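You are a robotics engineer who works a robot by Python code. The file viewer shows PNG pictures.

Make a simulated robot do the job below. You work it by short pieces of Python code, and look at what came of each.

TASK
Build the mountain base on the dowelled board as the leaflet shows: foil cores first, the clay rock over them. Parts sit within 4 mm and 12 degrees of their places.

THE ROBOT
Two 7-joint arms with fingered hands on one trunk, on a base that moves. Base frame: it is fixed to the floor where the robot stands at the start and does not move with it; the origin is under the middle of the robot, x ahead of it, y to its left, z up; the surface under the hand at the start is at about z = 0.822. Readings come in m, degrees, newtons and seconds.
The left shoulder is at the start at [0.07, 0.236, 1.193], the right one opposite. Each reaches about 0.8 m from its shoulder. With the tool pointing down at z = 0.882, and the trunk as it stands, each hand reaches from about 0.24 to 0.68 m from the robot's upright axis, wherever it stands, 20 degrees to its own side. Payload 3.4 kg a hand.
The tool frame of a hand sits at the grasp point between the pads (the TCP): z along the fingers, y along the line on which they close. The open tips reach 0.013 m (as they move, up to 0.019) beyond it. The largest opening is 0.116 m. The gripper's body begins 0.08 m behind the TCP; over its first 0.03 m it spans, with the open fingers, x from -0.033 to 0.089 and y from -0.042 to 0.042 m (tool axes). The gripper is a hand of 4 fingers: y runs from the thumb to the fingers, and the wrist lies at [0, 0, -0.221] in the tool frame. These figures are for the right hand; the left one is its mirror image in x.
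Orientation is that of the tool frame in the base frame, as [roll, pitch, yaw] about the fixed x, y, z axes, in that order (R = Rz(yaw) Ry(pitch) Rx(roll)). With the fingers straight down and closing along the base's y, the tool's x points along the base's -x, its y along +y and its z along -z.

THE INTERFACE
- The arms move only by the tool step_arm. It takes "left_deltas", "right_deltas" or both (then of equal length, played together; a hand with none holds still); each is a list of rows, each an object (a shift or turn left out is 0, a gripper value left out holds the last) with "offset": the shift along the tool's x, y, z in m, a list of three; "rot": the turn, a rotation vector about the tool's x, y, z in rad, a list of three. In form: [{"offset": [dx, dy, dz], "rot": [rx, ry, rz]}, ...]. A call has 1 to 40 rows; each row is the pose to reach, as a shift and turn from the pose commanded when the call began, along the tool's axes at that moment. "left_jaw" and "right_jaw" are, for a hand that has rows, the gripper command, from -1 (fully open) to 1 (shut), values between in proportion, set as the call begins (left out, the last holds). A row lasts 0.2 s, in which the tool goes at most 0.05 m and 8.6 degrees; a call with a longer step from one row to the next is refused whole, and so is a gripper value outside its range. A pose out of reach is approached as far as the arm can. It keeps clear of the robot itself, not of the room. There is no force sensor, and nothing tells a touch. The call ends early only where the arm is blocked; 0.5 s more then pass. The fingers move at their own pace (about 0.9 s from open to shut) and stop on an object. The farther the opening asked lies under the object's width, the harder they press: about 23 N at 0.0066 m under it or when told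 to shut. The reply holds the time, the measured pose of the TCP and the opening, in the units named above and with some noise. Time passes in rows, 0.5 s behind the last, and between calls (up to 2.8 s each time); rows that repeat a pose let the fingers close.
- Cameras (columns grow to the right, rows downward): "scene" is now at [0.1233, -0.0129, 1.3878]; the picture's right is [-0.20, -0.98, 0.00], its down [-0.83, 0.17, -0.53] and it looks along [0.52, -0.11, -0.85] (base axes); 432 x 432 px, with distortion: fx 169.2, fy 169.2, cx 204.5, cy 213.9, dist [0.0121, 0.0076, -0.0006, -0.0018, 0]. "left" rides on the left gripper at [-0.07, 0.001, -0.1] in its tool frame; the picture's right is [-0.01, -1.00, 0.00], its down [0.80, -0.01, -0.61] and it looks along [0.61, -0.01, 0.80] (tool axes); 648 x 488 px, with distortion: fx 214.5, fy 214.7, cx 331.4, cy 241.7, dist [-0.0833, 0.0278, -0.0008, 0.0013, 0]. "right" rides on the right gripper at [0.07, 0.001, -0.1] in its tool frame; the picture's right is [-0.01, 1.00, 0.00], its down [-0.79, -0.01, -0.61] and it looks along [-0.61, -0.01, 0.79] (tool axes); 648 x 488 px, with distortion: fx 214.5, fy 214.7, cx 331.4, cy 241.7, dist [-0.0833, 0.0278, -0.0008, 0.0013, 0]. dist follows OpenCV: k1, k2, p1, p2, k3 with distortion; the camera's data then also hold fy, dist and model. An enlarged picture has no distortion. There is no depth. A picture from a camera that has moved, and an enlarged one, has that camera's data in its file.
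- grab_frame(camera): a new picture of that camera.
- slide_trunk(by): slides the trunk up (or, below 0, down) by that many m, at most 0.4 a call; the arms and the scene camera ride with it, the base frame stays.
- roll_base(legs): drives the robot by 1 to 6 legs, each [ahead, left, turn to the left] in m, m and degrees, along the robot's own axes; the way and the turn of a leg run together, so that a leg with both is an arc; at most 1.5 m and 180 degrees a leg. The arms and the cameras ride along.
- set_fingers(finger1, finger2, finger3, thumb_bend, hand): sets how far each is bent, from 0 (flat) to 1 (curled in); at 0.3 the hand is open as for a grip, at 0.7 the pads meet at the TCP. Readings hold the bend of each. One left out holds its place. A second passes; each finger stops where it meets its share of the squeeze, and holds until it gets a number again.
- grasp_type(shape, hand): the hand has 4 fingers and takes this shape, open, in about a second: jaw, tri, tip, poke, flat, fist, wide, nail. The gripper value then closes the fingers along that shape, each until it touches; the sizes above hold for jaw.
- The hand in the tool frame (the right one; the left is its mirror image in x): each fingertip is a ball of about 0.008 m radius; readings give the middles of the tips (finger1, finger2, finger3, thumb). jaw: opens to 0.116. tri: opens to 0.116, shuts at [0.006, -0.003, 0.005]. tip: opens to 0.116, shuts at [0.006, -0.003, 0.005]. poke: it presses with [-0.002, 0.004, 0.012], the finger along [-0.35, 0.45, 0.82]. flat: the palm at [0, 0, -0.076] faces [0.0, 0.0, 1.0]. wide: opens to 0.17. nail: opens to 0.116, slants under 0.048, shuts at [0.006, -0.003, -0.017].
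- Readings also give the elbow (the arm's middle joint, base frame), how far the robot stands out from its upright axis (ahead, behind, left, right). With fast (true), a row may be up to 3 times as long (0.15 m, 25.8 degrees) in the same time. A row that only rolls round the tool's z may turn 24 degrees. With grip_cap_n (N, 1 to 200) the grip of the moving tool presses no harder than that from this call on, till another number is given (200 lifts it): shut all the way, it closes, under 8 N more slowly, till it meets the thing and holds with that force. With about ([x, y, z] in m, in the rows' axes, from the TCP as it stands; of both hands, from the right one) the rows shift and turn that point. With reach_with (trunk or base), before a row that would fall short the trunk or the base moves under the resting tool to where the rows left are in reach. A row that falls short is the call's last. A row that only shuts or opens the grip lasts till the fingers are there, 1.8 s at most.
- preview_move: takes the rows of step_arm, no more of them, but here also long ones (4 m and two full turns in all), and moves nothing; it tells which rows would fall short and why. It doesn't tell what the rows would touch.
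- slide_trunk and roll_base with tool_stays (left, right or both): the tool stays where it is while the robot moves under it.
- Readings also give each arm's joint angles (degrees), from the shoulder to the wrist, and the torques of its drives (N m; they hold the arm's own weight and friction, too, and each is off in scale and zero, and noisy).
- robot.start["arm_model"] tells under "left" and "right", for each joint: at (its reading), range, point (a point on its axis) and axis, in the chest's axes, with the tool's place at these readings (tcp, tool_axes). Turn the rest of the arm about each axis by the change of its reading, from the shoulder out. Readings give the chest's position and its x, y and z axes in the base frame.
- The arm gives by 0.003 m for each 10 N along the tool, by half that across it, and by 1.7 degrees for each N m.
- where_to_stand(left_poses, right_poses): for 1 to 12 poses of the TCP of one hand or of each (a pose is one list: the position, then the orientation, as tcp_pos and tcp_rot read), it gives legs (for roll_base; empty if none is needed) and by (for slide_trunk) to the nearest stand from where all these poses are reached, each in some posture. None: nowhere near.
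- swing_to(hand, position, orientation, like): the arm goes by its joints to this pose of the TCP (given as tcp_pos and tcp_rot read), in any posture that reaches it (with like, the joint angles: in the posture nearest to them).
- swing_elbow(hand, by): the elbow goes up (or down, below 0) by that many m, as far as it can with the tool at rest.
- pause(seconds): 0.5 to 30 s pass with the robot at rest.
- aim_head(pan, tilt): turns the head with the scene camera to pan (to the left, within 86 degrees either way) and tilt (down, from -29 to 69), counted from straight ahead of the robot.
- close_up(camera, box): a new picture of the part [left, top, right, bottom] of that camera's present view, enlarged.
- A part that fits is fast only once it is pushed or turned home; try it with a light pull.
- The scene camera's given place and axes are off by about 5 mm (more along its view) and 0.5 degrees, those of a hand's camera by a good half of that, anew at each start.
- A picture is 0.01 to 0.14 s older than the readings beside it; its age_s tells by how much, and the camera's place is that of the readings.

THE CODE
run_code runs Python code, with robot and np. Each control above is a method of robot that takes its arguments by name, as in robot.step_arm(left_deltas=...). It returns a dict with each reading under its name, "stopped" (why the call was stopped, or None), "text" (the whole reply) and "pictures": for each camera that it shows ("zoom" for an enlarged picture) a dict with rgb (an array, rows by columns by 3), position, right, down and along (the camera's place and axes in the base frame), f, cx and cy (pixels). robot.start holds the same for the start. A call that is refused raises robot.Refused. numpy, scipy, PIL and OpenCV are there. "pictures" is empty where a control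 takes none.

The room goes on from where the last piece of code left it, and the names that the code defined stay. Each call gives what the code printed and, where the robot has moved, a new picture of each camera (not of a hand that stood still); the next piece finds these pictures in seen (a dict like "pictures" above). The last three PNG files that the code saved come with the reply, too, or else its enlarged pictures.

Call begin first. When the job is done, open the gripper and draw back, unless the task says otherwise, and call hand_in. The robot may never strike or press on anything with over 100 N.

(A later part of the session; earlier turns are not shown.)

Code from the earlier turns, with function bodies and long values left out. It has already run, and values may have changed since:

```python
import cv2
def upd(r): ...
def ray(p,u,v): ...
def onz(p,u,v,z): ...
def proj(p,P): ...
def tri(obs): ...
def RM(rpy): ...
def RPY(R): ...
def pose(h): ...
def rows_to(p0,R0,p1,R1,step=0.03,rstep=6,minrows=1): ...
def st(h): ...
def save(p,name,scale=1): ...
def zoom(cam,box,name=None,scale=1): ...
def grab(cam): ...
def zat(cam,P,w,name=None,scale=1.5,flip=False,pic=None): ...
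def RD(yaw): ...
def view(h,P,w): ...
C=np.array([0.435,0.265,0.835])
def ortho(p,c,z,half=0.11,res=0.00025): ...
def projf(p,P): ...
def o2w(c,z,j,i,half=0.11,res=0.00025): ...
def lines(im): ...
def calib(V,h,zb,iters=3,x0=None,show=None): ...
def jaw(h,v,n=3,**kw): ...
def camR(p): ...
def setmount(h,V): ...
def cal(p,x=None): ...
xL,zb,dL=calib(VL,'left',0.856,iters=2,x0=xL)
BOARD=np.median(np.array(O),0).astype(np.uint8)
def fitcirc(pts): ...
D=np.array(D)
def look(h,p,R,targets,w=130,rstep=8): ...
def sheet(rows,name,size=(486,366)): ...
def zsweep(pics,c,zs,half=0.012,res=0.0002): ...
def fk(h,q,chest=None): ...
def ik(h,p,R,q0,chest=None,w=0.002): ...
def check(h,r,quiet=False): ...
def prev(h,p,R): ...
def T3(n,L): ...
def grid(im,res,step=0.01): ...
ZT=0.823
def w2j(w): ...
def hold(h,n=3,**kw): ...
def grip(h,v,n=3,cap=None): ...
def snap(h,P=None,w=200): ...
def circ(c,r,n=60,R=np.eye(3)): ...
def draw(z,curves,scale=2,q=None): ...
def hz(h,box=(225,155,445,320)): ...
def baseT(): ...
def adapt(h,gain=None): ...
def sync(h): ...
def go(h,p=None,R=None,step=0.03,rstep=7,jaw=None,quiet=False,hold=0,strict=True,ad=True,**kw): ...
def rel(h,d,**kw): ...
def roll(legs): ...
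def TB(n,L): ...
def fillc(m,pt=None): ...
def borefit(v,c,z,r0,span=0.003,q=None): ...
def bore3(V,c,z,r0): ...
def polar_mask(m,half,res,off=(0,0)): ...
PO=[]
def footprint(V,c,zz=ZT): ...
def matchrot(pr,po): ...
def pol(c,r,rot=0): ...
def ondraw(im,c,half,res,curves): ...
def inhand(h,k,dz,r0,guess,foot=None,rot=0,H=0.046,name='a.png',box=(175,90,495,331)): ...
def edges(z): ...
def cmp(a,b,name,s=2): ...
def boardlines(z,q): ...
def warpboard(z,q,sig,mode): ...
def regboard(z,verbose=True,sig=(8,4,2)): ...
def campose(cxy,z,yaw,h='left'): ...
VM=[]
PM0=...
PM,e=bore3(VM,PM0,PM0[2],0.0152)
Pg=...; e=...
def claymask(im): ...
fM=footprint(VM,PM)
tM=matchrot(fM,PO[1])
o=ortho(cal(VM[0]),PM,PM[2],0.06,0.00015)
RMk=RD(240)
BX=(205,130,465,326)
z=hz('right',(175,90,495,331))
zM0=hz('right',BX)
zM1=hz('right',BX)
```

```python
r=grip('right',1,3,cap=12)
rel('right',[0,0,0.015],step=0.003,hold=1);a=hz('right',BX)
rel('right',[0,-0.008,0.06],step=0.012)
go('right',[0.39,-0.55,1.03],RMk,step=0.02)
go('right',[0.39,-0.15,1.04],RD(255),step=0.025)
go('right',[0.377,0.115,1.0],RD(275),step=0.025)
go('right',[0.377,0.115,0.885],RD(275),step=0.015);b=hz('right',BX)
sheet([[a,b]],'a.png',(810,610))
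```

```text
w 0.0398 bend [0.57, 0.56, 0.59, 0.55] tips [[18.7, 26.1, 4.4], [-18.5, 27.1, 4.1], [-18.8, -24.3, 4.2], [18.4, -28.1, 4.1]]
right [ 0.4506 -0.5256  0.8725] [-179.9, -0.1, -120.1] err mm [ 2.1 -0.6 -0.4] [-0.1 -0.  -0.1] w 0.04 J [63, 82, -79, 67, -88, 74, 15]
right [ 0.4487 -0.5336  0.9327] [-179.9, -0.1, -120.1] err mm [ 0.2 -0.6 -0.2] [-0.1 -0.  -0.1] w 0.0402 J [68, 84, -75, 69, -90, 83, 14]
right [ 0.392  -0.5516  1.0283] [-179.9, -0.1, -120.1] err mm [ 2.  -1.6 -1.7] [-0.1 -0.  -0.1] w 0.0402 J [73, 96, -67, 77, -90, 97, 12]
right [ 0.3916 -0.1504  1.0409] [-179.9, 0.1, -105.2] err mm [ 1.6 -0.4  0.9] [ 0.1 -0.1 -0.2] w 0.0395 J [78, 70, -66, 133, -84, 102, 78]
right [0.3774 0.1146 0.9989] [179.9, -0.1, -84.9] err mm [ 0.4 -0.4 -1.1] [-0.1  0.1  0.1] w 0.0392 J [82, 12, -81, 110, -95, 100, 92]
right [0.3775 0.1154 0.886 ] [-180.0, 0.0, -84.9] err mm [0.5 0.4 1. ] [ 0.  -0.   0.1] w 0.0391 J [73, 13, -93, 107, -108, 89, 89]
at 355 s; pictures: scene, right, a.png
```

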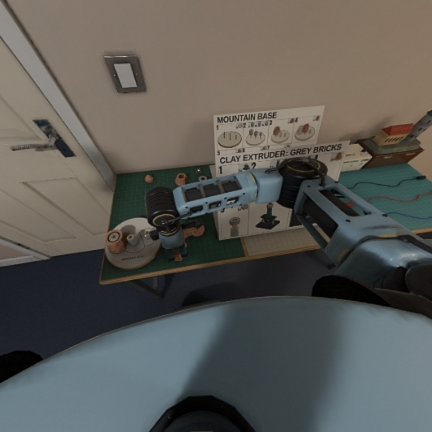

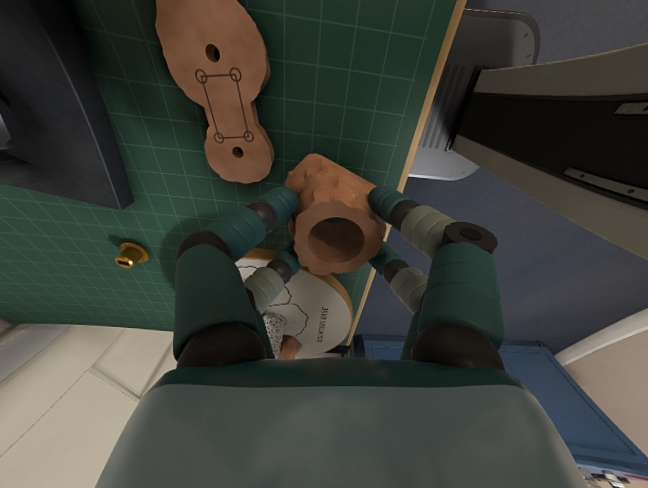

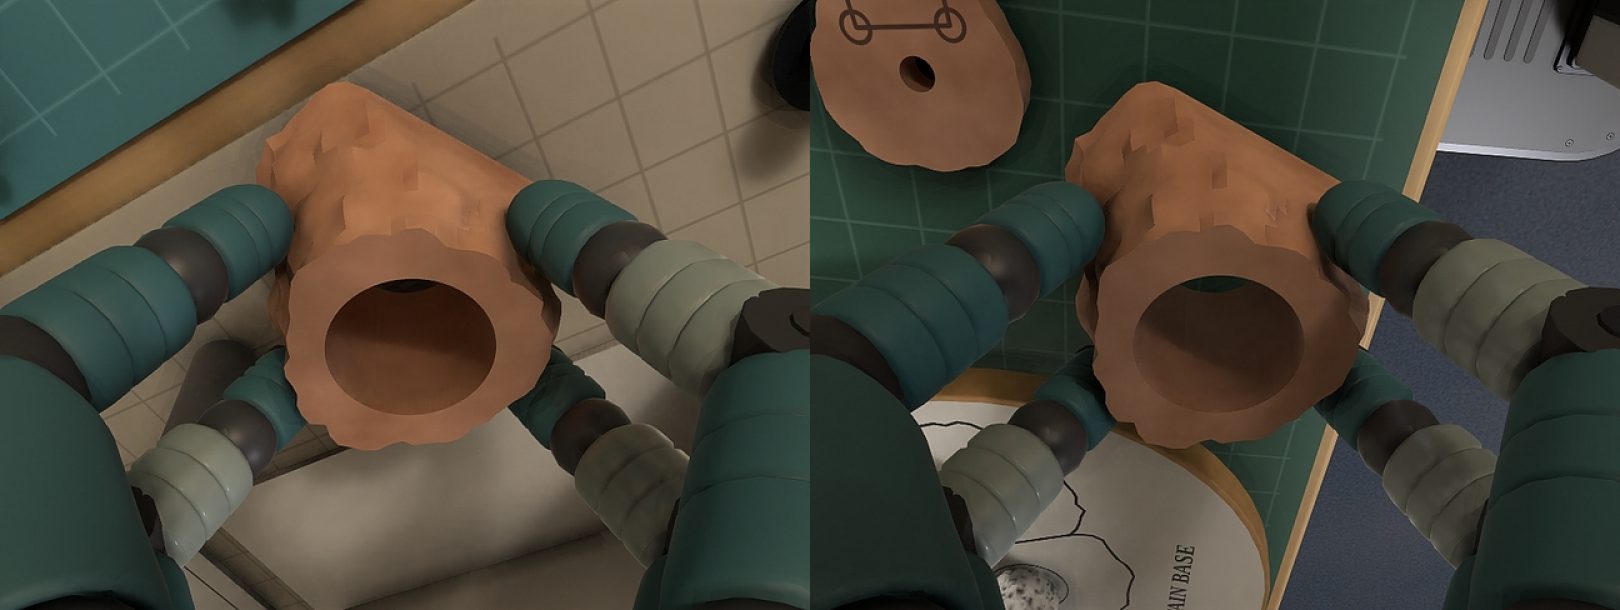

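```python
rel('right',[0,0,-0.02],step=0.005)
rel('right',[0,0,-0.007],step=0.0015,hold=1)
grip('right',w2j(0.064),5)
rel('right',[0,0,0.06],step=0.012)
VM2=[]
cM2=np.array([0.377,0.115,PM[2]]);TM={'r':[0.377,0.115,0.845]}
VM2.append(look('right',[0.377,0.15,0.96],RD(275),TM,170)['r'])
VM2.append(look('right',[0.40,0.09,0.97],RD(40),TM,170)['r'] if 0 else look('right',[0.39,0.125,0.95],RD(216),TM,170)['r'])
PM2,e=bore3(VM2,cM2,cM2[2],0.0154);print(PM2,e)
def toprot(v,c,ref):
    o=ortho(cal(v),c,c[2],0.06,0.00015);return o
oo=[ortho(cal(v),PM2,ZT,0.06,0.00015) for v in VM2]
sheet([[ondraw(o,PM2,0.06,0.00015,[pol(PM2,PO[1],-tM+35)[::2]]) for o in oo]],'a.png',(800,800))
```

```text
right [0.3778 0.1155 0.8654] [-180.0, 0.0, -84.9] err mm [0.7 0.5 0.3] [ 0.  -0.   0.1] w 0.0391 J [71, 13, -94, 105, -110, 86, 88]
right [0.3762 0.1153 0.8589] [179.9, 0.0, -84.9] err mm [-0.9  0.3  0.8] [-0.   0.1  0.1] w 0.0391 J [71, 13, -95, 105, -111, 86, 88]
w 0.0637 bend [0.48, 0.48, 0.48, 0.48] tips [[18.9, 40.3, 4.6], [-18.5, 40.3, 4.2], [-18.5, -40.1, 4.4], [19.0, -39.6, 4.0]]
right [0.3764 0.1146 0.918 ] [-180.0, 0.0, -84.9] err mm [-0.7 -0.4 -0.1] [ 0.  -0.   0.1] w 0.0637 J [75, 14, -89, 109, -104, 92, 90]
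right [0.3769 0.1506 0.9606] [179.9, 0.0, -84.9] err mm [-0.1  0.6  0.6] [-0.   0.1  0.1] w 0.0637 J [79, 6, -85, 103, -100, 96, 91]
right [0.3908 0.124  0.9495] [-179.9, -0.2, -144.1] err mm [ 0.8 -1.  -0.5] [-0.2  0.1 -0.1] w 0.0637 J [75, 11, -83, 106, -103, 98, 147]
   [0.3766 0.1157] 30.8 0.01
   [0.3778 0.1151] 30.7 0.01
[0.3768 0.1147 0.872 ] [0.0003 0.0003]
at 366 s; pictures: scene, right, a.png
```

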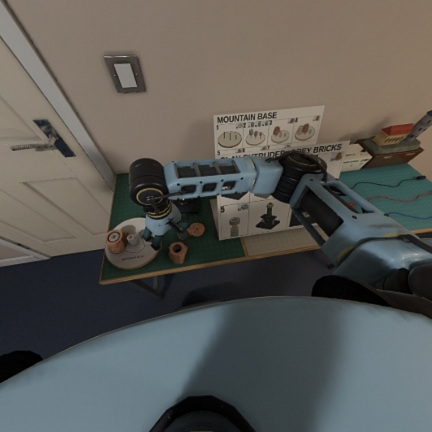

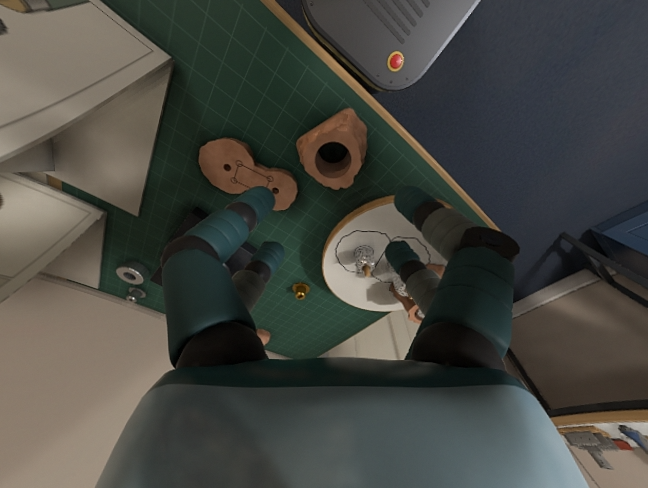

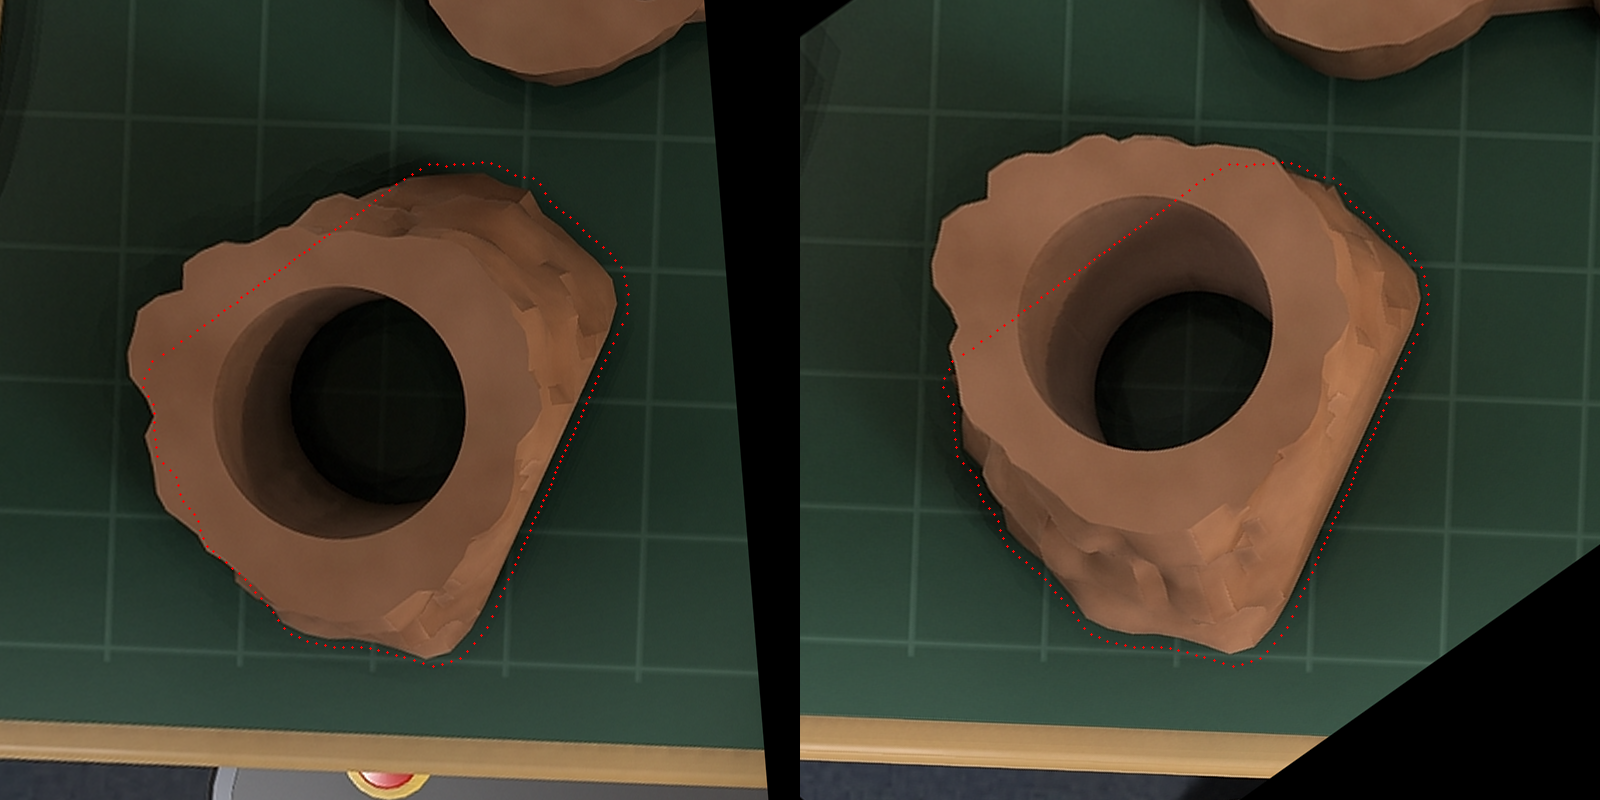

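```python
PM2=np.array([0.3772,0.1154,0.8682])
go('right',[PM2[0],PM2[1],0.89],RD(216),step=0.015)
go('right',[PM2[0],PM2[1],0.858],RD(216),step=0.005,hold=1);zM2=hz('right',BX)
r=grip('right',w2j(0.052),3,cap=7)
r=grip('right',1,9,cap=7)
r=grip('right',1,3,cap=11);zM3=hz('right',BX)
print(borefit(zM2,PM2,PM2[2],0.0154),borefit(zM3,PM2,PM2[2],0.0154))
rel('right',[0,0,0.015],step=0.003,hold=1);a=hz('right',BX)
sheet([[zM2,zM3,a]],'a.png',(648,488))
```

```text
right [0.3764 0.1175 0.8905] [-179.9, -0.2, -144.1] err mm [-0.8  2.1  0.5] [-0.2  0.1 -0.1] w 0.0637 J [70, 13, -89, 107, -110, 92, 148]
right [0.3767 0.1157 0.8579] [-179.9, -0.2, -144.1] err mm [-0.5  0.3 -0.1] [-0.2  0.1 -0.1] w 0.0637 J [67, 13, -92, 105, -113, 89, 146]
w 0.0519 bend [0.52, 0.52, 0.52, 0.52] tips [[18.7, 34.6, 3.8], [-19.0, 34.0, 4.5], [-18.4, -33.0, 4.7], [18.8, -33.4, 4.0]]
w 0.0409 bend [0.56, 0.57, 0.56, 0.56] tips [[18.5, 28.2, 3.7], [-19.1, 26.7, 4.3], [-19.0, -28.3, 4.9], [19.0, -28.2, 3.5]]
w 0.0402 bend [0.56, 0.57, 0.56, 0.56] tips [[19.4, 28.5, 4.1], [-19.1, 26.7, 4.3], [-19.0, -28.3, 4.9], [19.2, -26.7, 4.1]]
(array([0.3769, 0.1157]), np.float64(0.015448775881153308), np.float64(2.9453265442306736e-05)) (array([0.3773, 0.1157]), np.float64(0.01546784785711466), np.float64(2.539105270190259e-05))
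right [0.3762 0.1148 0.8731] [-179.9, -0.2, -144.1] err mm [-0.9 -0.6  0.1] [-0.2  0.1 -0.1] w 0.0399 J [68, 13, -91, 106, -112, 90, 147]
at 376 s; pictures: scene, right, a.png
```

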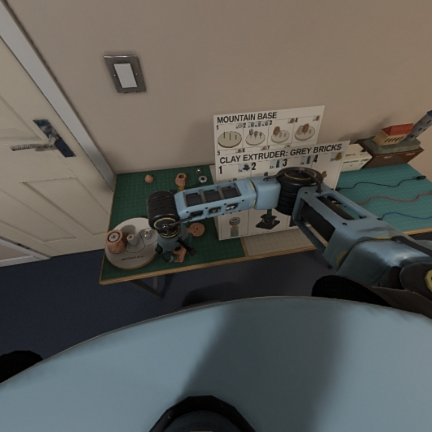

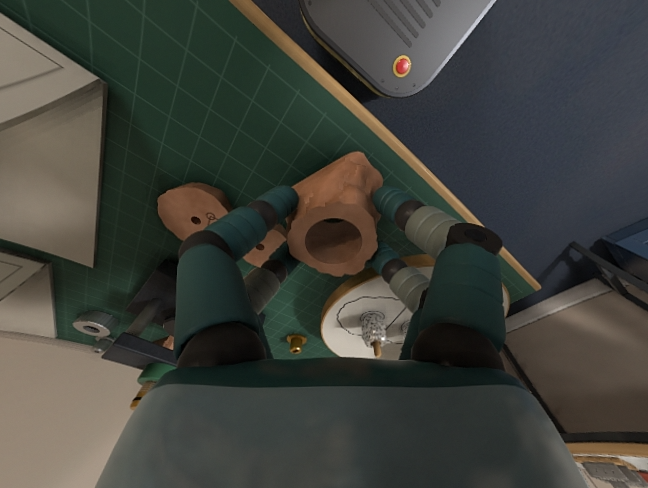

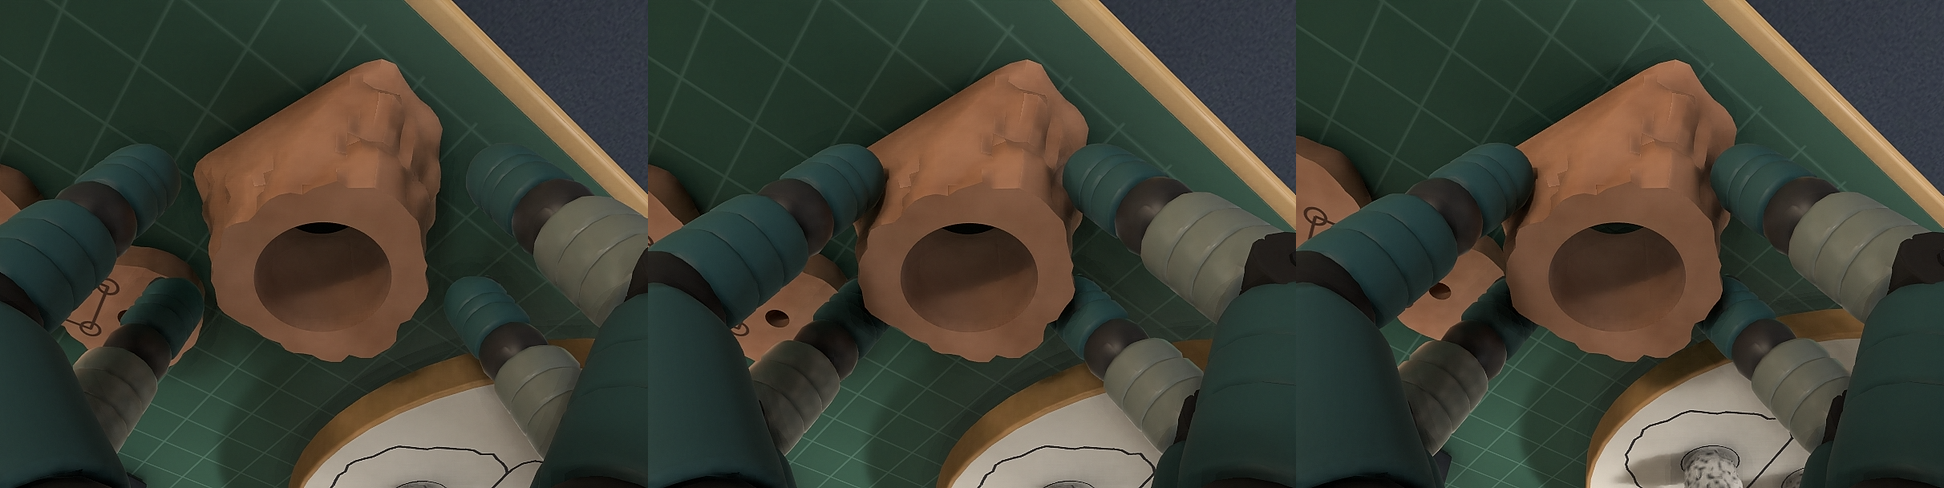

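```python
dzM=np.mean([cal(z)['position'][2] for z in (zM2,zM3)])-PM2[2];print(dzM)
rel('right',[0,0,0.098],step=0.016)
go('right',[D[1][0],D[1][1],0.971],RD(257),step=0.018)
go('right',[D[1][0],D[1][1],0.953],RD(257),step=0.006,hold=1)
off=inhand('right',1,dzM,0.0154,D[1],PO[1]-0.0009,0,H=0.0455)
```

```text
0.0914567120063976
right [0.3762 0.1175 0.9714] [-179.9, -0.2, -144.1] err mm [-0.9  2.1  0.4] [-0.2  0.1 -0.1] w 0.0399 J [76, 12, -81, 110, -101, 100, 150]
right [0.4298 0.2572 0.971 ] [-180.0, 0.0, -102.8] err mm [-1.7  1.4  0. ] [-0.  -0.   0.2] w 0.04 J [82, -18, -84, 65, -100, 94, 95]
right [0.4306 0.2562 0.9546] [-179.9, 0.1, -102.8] err mm [-0.9  0.4  1.6] [ 0.1 -0.1  0.2] w 0.04 J [81, -18, -85, 65, -101, 93, 95]
cc 0.98 dowel shift mm [[-0.1, 0.4], [-0.0, 0.4], [0.0, 0.4]] yaw 0.05
bore [0.4318 0.2559 0.9631] dia 30.972807680849794 e 0.026898500821603395 offset mm [  0.3131  -0.4221 107.2149]
at 383 s; pictures: scene, right, a.png
```

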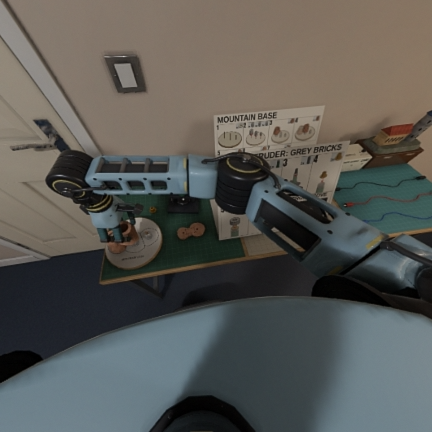

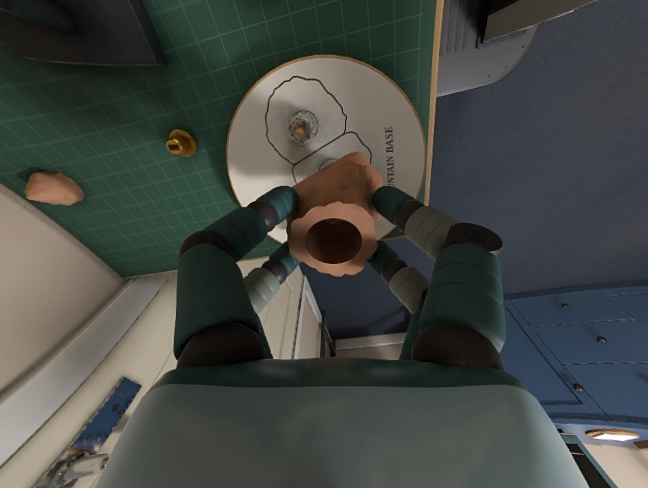

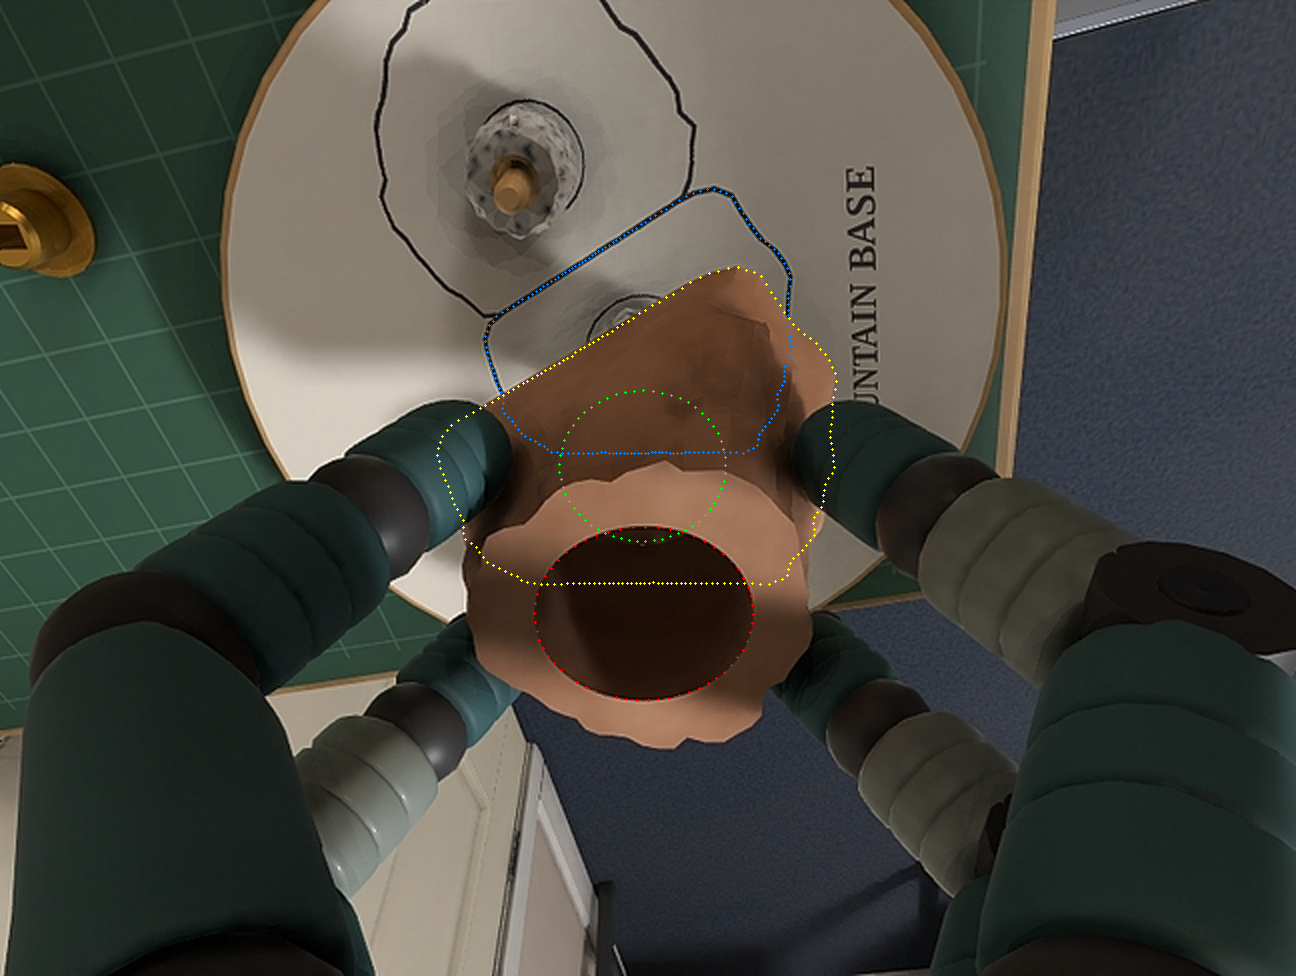

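```python
rel('right',[-0.0003,0,-0.012],step=0.003);a=hz('right',BX)
rel('right',[0,0,-0.012],step=0.002);b=hz('right',BX)
rel('right',[0,0,-0.015],step=0.003,hold=1);c=hz('right',BX)
off=inhand('right',1,dzM,0.0154,D[1],PO[1]-0.0009,0,H=0.0455,name='b.png')
sheet([[a,b,c]],'a.png',(648,488))
```

```text
right [0.43   0.2547 0.9423] [-179.9, 0.1, -102.8] err mm [-1.1 -1.2  1.1] [ 0.1 -0.1  0.2] w 0.04 J [80, -18, -86, 65, -102, 92, 95]
right [0.4306 0.2556 0.9293] [-179.9, 0.1, -102.8] err mm [-0.5 -0.3  0.1] [ 0.1 -0.1  0.2] w 0.04 J [78, -18, -88, 64, -103, 90, 94]
right [0.4303 0.2565 0.9155] [-179.9, 0.1, -102.8] err mm [-0.8  0.6  1.3] [ 0.1 -0.1  0.2] w 0.04 J [77, -18, -89, 63, -103, 89, 94]
cc 0.99 dowel shift mm [[-0.6, 0.8], [-0.5, 0.8], [-0.5, 0.8]] yaw 0.06
bore [0.431  0.2565 0.924 ] dia 30.961343933357448 e 0.02270313753137524 offset mm [-0.0111 -0.169  68.1145]
at 389 s; pictures: scene, right, b.png, a.png
```

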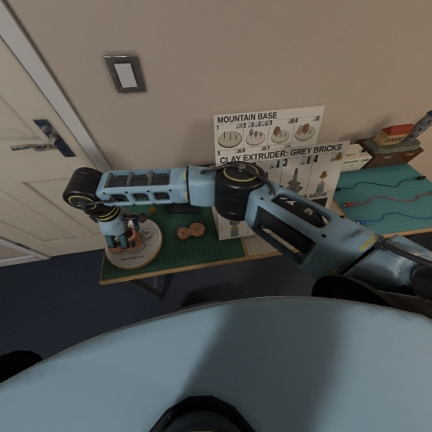

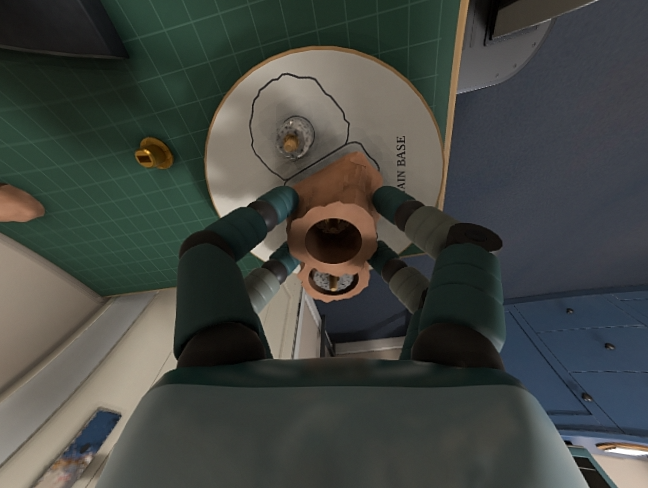

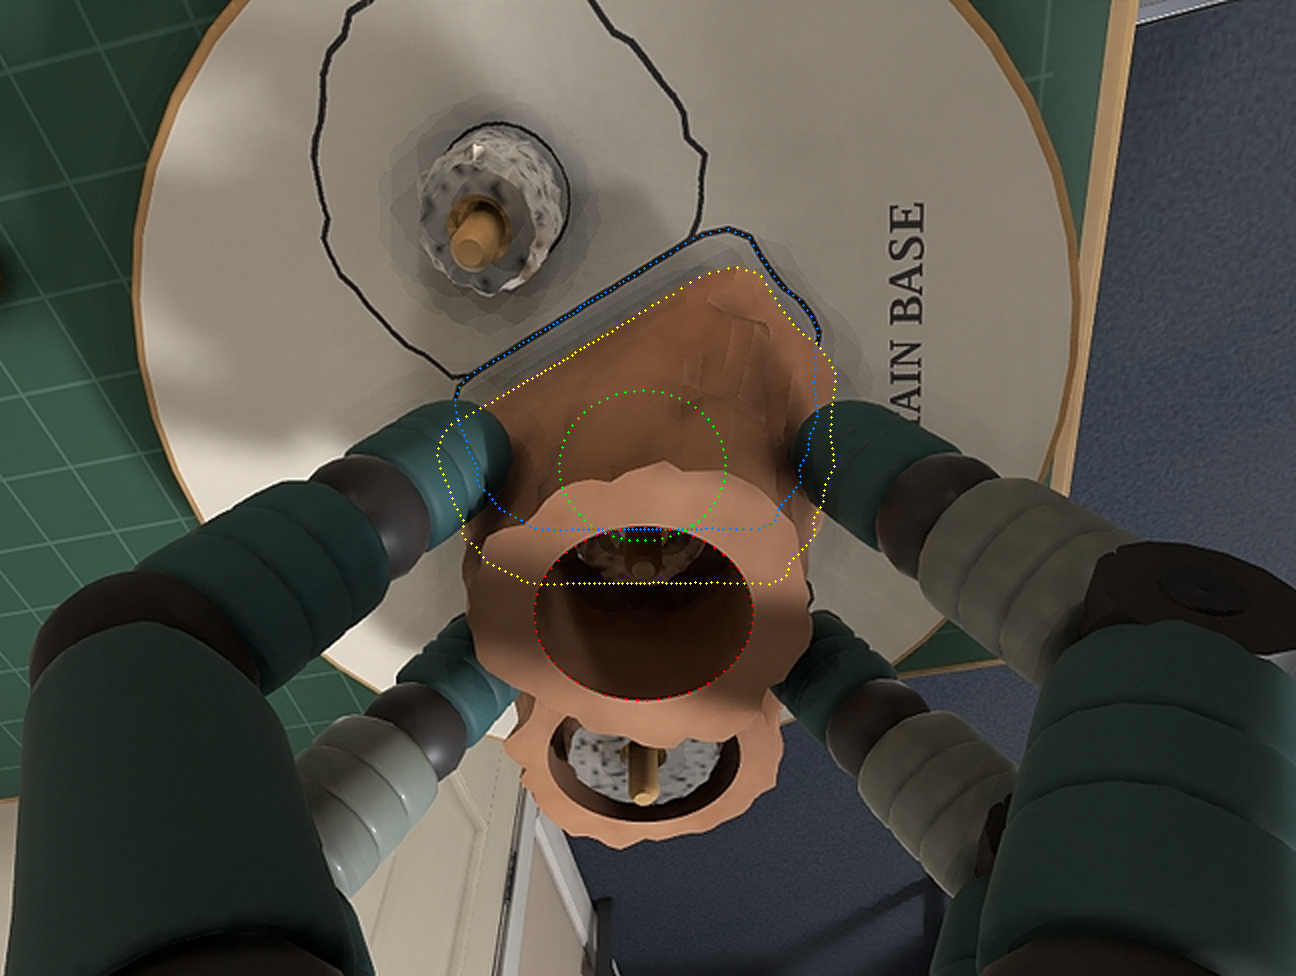

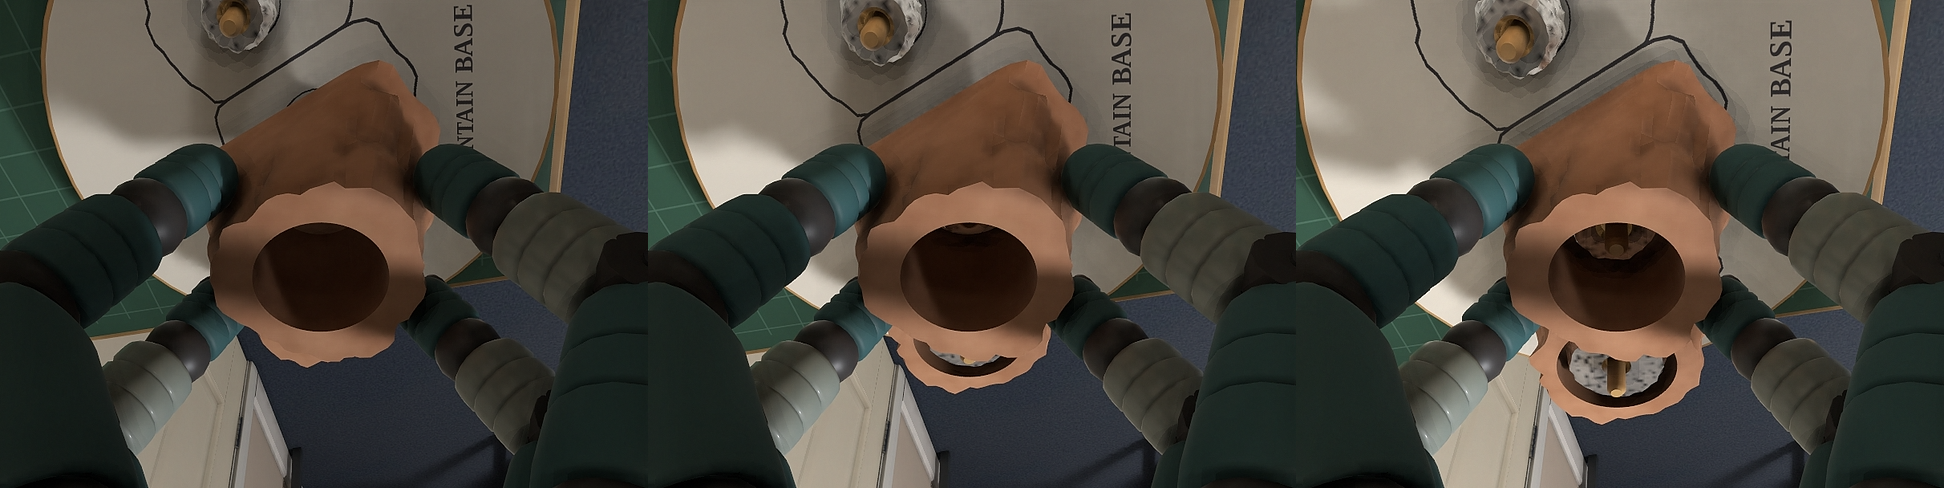

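```python
rel('right',[0,0,-0.017],step=0.003)
rel('right',[0,0,-0.0063],step=0.0012,hold=1);a=hz('right',BX)
grip('right',w2j(0.056),5);b=hz('right',BX)
rel('right',[0,0,0.06],step=0.012);c=hz('right',(175,70,495,311))
sheet([[a,b,c]],'a.png',(648,488))
go('right',[0.42,0.25,0.98],RD(330),jaw=-1)
z=snap('right',[C[0],C[1],zb+0.02],240);Dn,ang=regboard(z)
for k,r0 in ((0,0.0192),(1,0.0154)):
    cc,r,e=borefit(z,D[k],zb+0.046,r0);print((cc-Dn[k][:2])*1000,r,e)
save(z,'b.png',1.5)
```

```text
right [0.4315 0.2556 0.897 ] [-179.9, 0.1, -102.8] err mm [ 0.4 -0.3 -0.2] [ 0.1 -0.1  0.2] w 0.04 J [76, -18, -90, 62, -104, 87, 94]
right [0.4308 0.2548 0.8917] [-179.8, 0.1, -102.8] err mm [-0.3 -1.1  0.8] [ 0.  -0.2  0.2] w 0.0399 J [75, -18, -91, 62, -105, 86, 94]
w 0.0561 bend [0.5, 0.51, 0.51, 0.5] tips [[19.0, 35.8, 4.0], [-18.7, 34.6, 4.3], [-19.1, -36.5, 4.8], [19.2, -36.3, 4.8]]
right [0.4308 0.2551 0.951 ] [-179.9, 0.1, -102.8] err mm [-0.3 -0.8  0.1] [ 0.1 -0.1  0.2] w 0.0561 J [81, -18, -86, 65, -101, 92, 95]
right [0.4193 0.2498 0.9795] [179.9, 0.1, -30.1] err mm [-0.7 -0.2 -0.5] [-0.   0.1 -0.1] w 0.1158 J [86, -16, -86, 70, -96, 93, 25]
cc 0.98 dowel shift mm [[-0.1, -0.3], [-0.1, -0.3], [-0.2, -0.3]] yaw -0.08
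[-0.4867 -1.1452] 0.019365429576501395 6.840574569111588e-05
[-0.3474 -1.1682] 0.015359940014806561 0.00013563614196855566
at 399 s; pictures: scene, right, a.png, b.png
```

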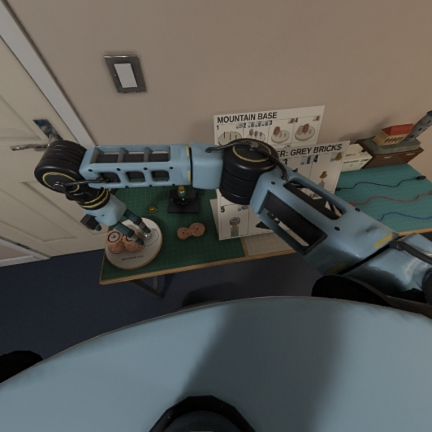

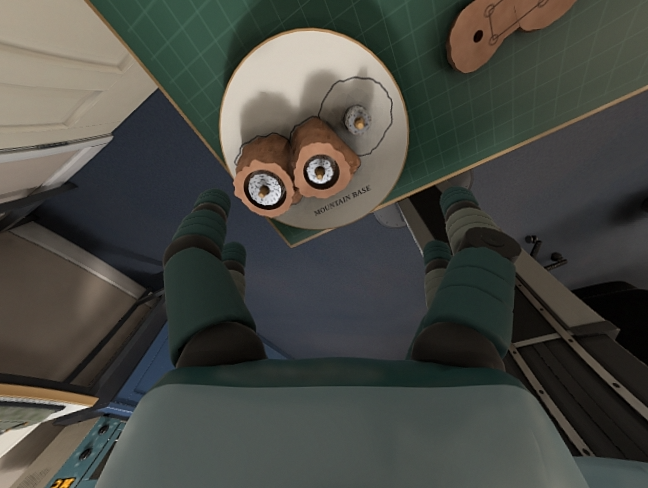

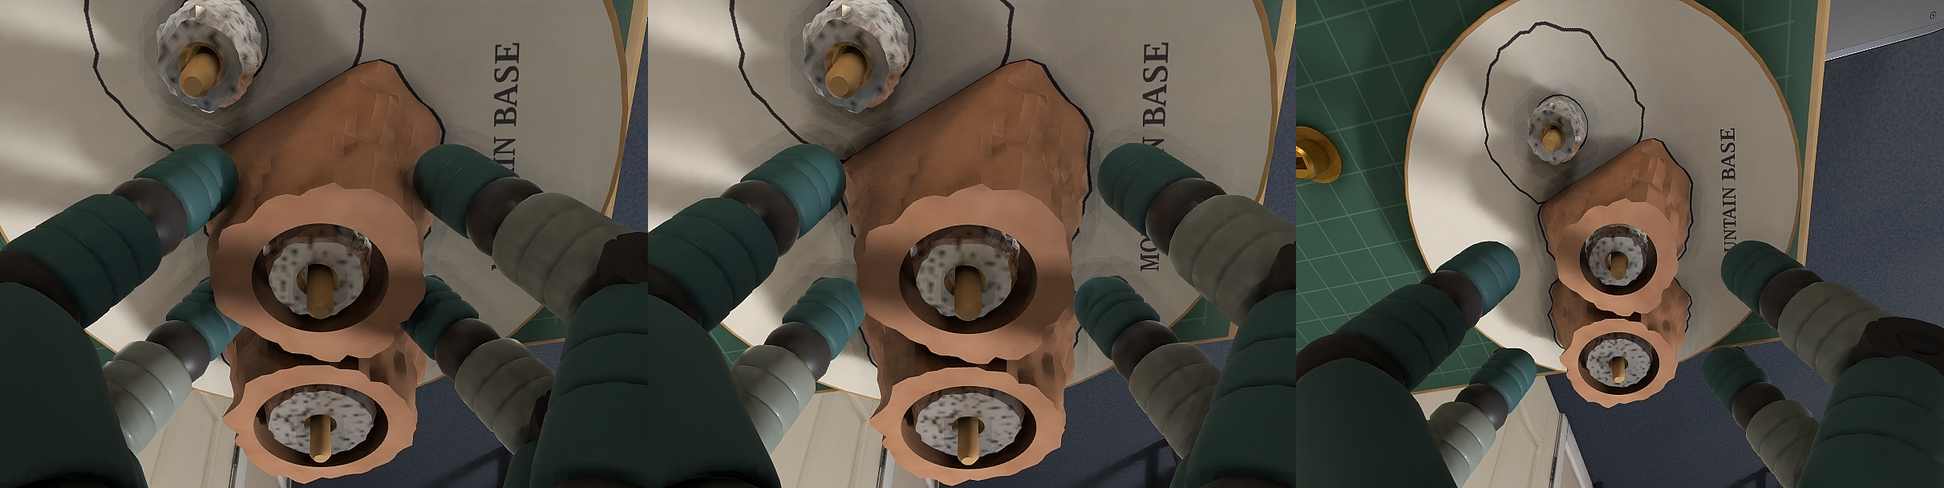

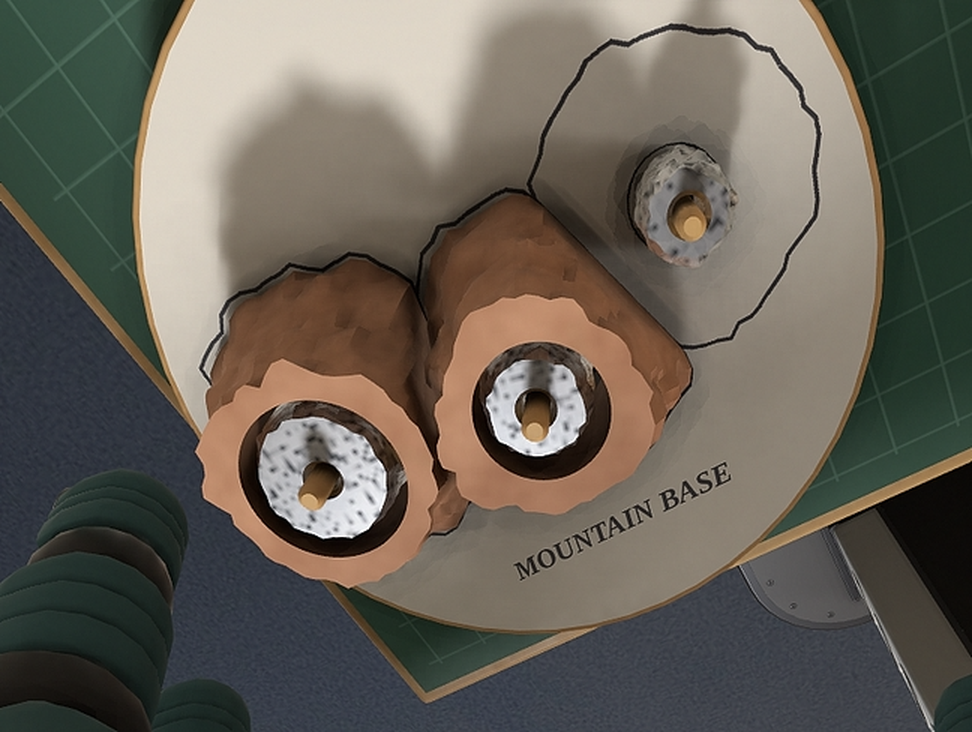

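```python
go('right',[0.40,0.15,1.06],RD(260))
go('right',[0.41,-0.17,1.15],RD(200))
roll([[0.095,-0.18,0]])
go('right',[0.56,-0.36,1.16],RD(180),strict=False);sync('right')
go('right',[0.635,-0.37,1.15],RD(180))
go('right',[0.635,-0.37,1.10],RD(180),step=0.015,hold=1)
g=snap('right');save(g,'a.png')
```

```text
right [0.399  0.1511 1.061 ] [179.9, 0.1, -100.1] err mm [-1.   1.1  1. ] [ 0.1  0.1 -0.1] w 0.1158 J [96, 5, -81, 97, -83, 98, 103]
right [ 0.4107 -0.1727  1.1508] [179.9, 0.0, -160.2] err mm [ 0.7 -2.7  0.8] [ 0.1  0.  -0.2] w 0.1158 J [104, 66, -73, 119, -69, 112, 128]
base [0.1368, -0.0995, -0.0] None
left [0.4644 0.4014 1.0791]
right [ 0.5055 -0.3517  1.1493]
right [ 0.5609 -0.3604  1.1606] [-179.9, -0.1, -180.0] err mm [ 0.9 -0.4  0.6] [-0.1  0.1  0. ] w 0.1158 J [111, 60, -84, 106, -72, 110, 140]
right [ 0.633  -0.3691  1.1495] [-179.9, 0.0, -180.0] err mm [-2.   0.9 -0.5] [-0.1 -0.   0. ] w 0.1158 J [108, 51, -86, 87, -79, 109, 129]
right [ 0.6367 -0.3698  1.1012] [-179.9, 0.0, -179.9] err mm [1.7 0.2 1.2] [-0.1 -0.   0.1] w 0.1158 J [103, 53, -87, 92, -82, 103, 130]
at 412 s; pictures: scene, right, left, a.png
```

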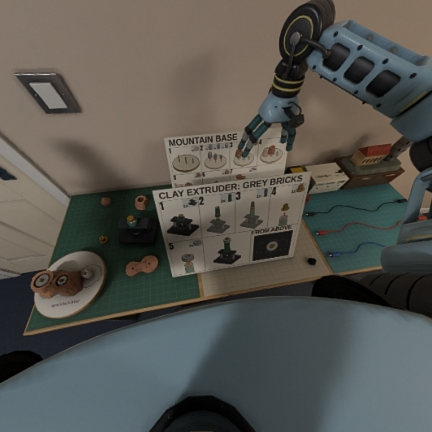

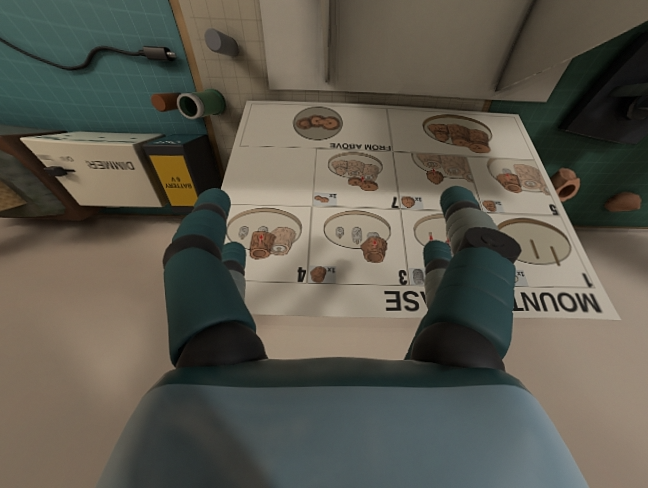

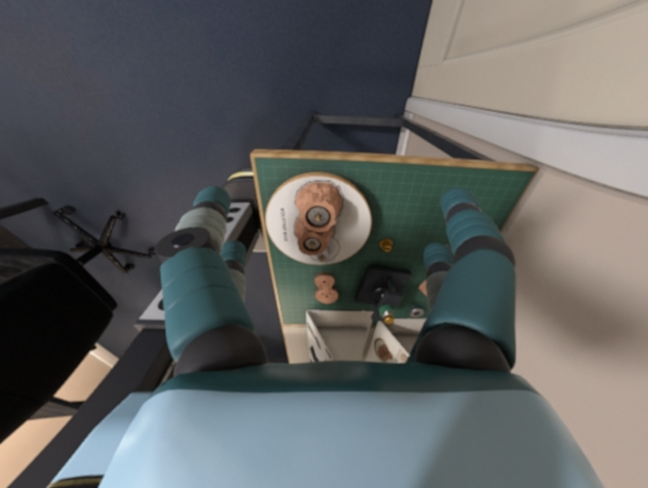

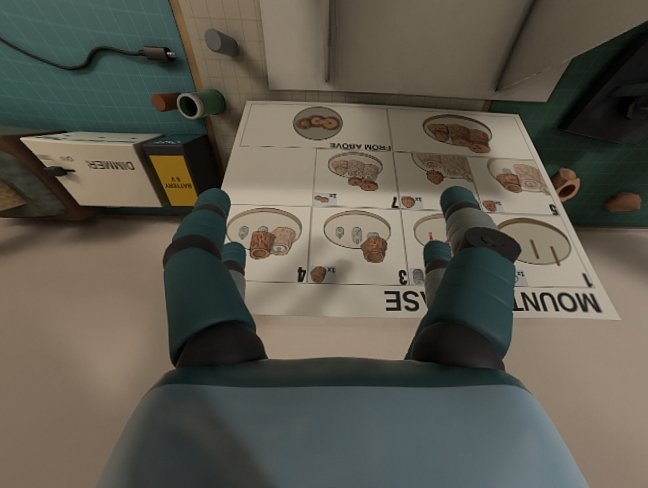

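```python
q=cal(g)
cBR=onz(q,245,101,0.824);cBL=onz(q,520,114,0.824);cTL,e=tri([(q,620,320),(seen['scene'],164,138)]);print(cBR,cBL,cTL,e)
ex=(cBR-cBL)/np.linalg.norm(cBR-cBL);ey=cTL-cBL;ey-=ex*(ey@ex);ey/=np.linalg.norm(ey);nrm=np.cross(ex,ey)
def leaf(box,size,res=0.00006,n=6):
    ims=[];
    for i in range(n):
        z=hz('right',box);ims.append(z['rgb'].astype(np.float32))
    z['rgb']=np.mean(ims,0);qq=cal(z)
    o,w=ray(qq,324,244);P=o+w*((cBL-o)@nrm)/(w@nrm)
    nx,ny=int(size[0]/res),int(size[1]/res);jj,ii=np.meshgrid(np.arange(nx)-nx/2,np.arange(ny)-ny/2)
    uv=projf(qq,P+np.outer(jj.ravel()*res,ex)-np.outer(ii.ravel()*res,ey)).astype(np.float32).reshape(ny,nx,2)
    im=cv2.remap(z['rgb'],uv[...,0],uv[...,1],cv2.INTER_CUBIC)
    return np.clip(im*1.6,0,255).astype(np.uint8)
LT=leaf((288,101,348,146),(0.085,0.08));save(LT,'a.png')
LFi=leaf((418,105,498,165),(0.11,0.075),0.00008);save(LFi,'b.png')
L6=leaf((396,148,476,208),(0.10,0.07),0.0001);L7=leaf((318,145,392,201),(0.10,0.07),0.0001);save(np.hstack([L6,L7]),'c.png')
```

```text
[ 0.5845 -0.503   0.824 ] [ 0.6018 -0.0729  0.824 ] [ 0.7518 -0.0846  1.0849] [0.0027 0.0027]
at 412 s; pictures: a.png, b.png, c.png
```

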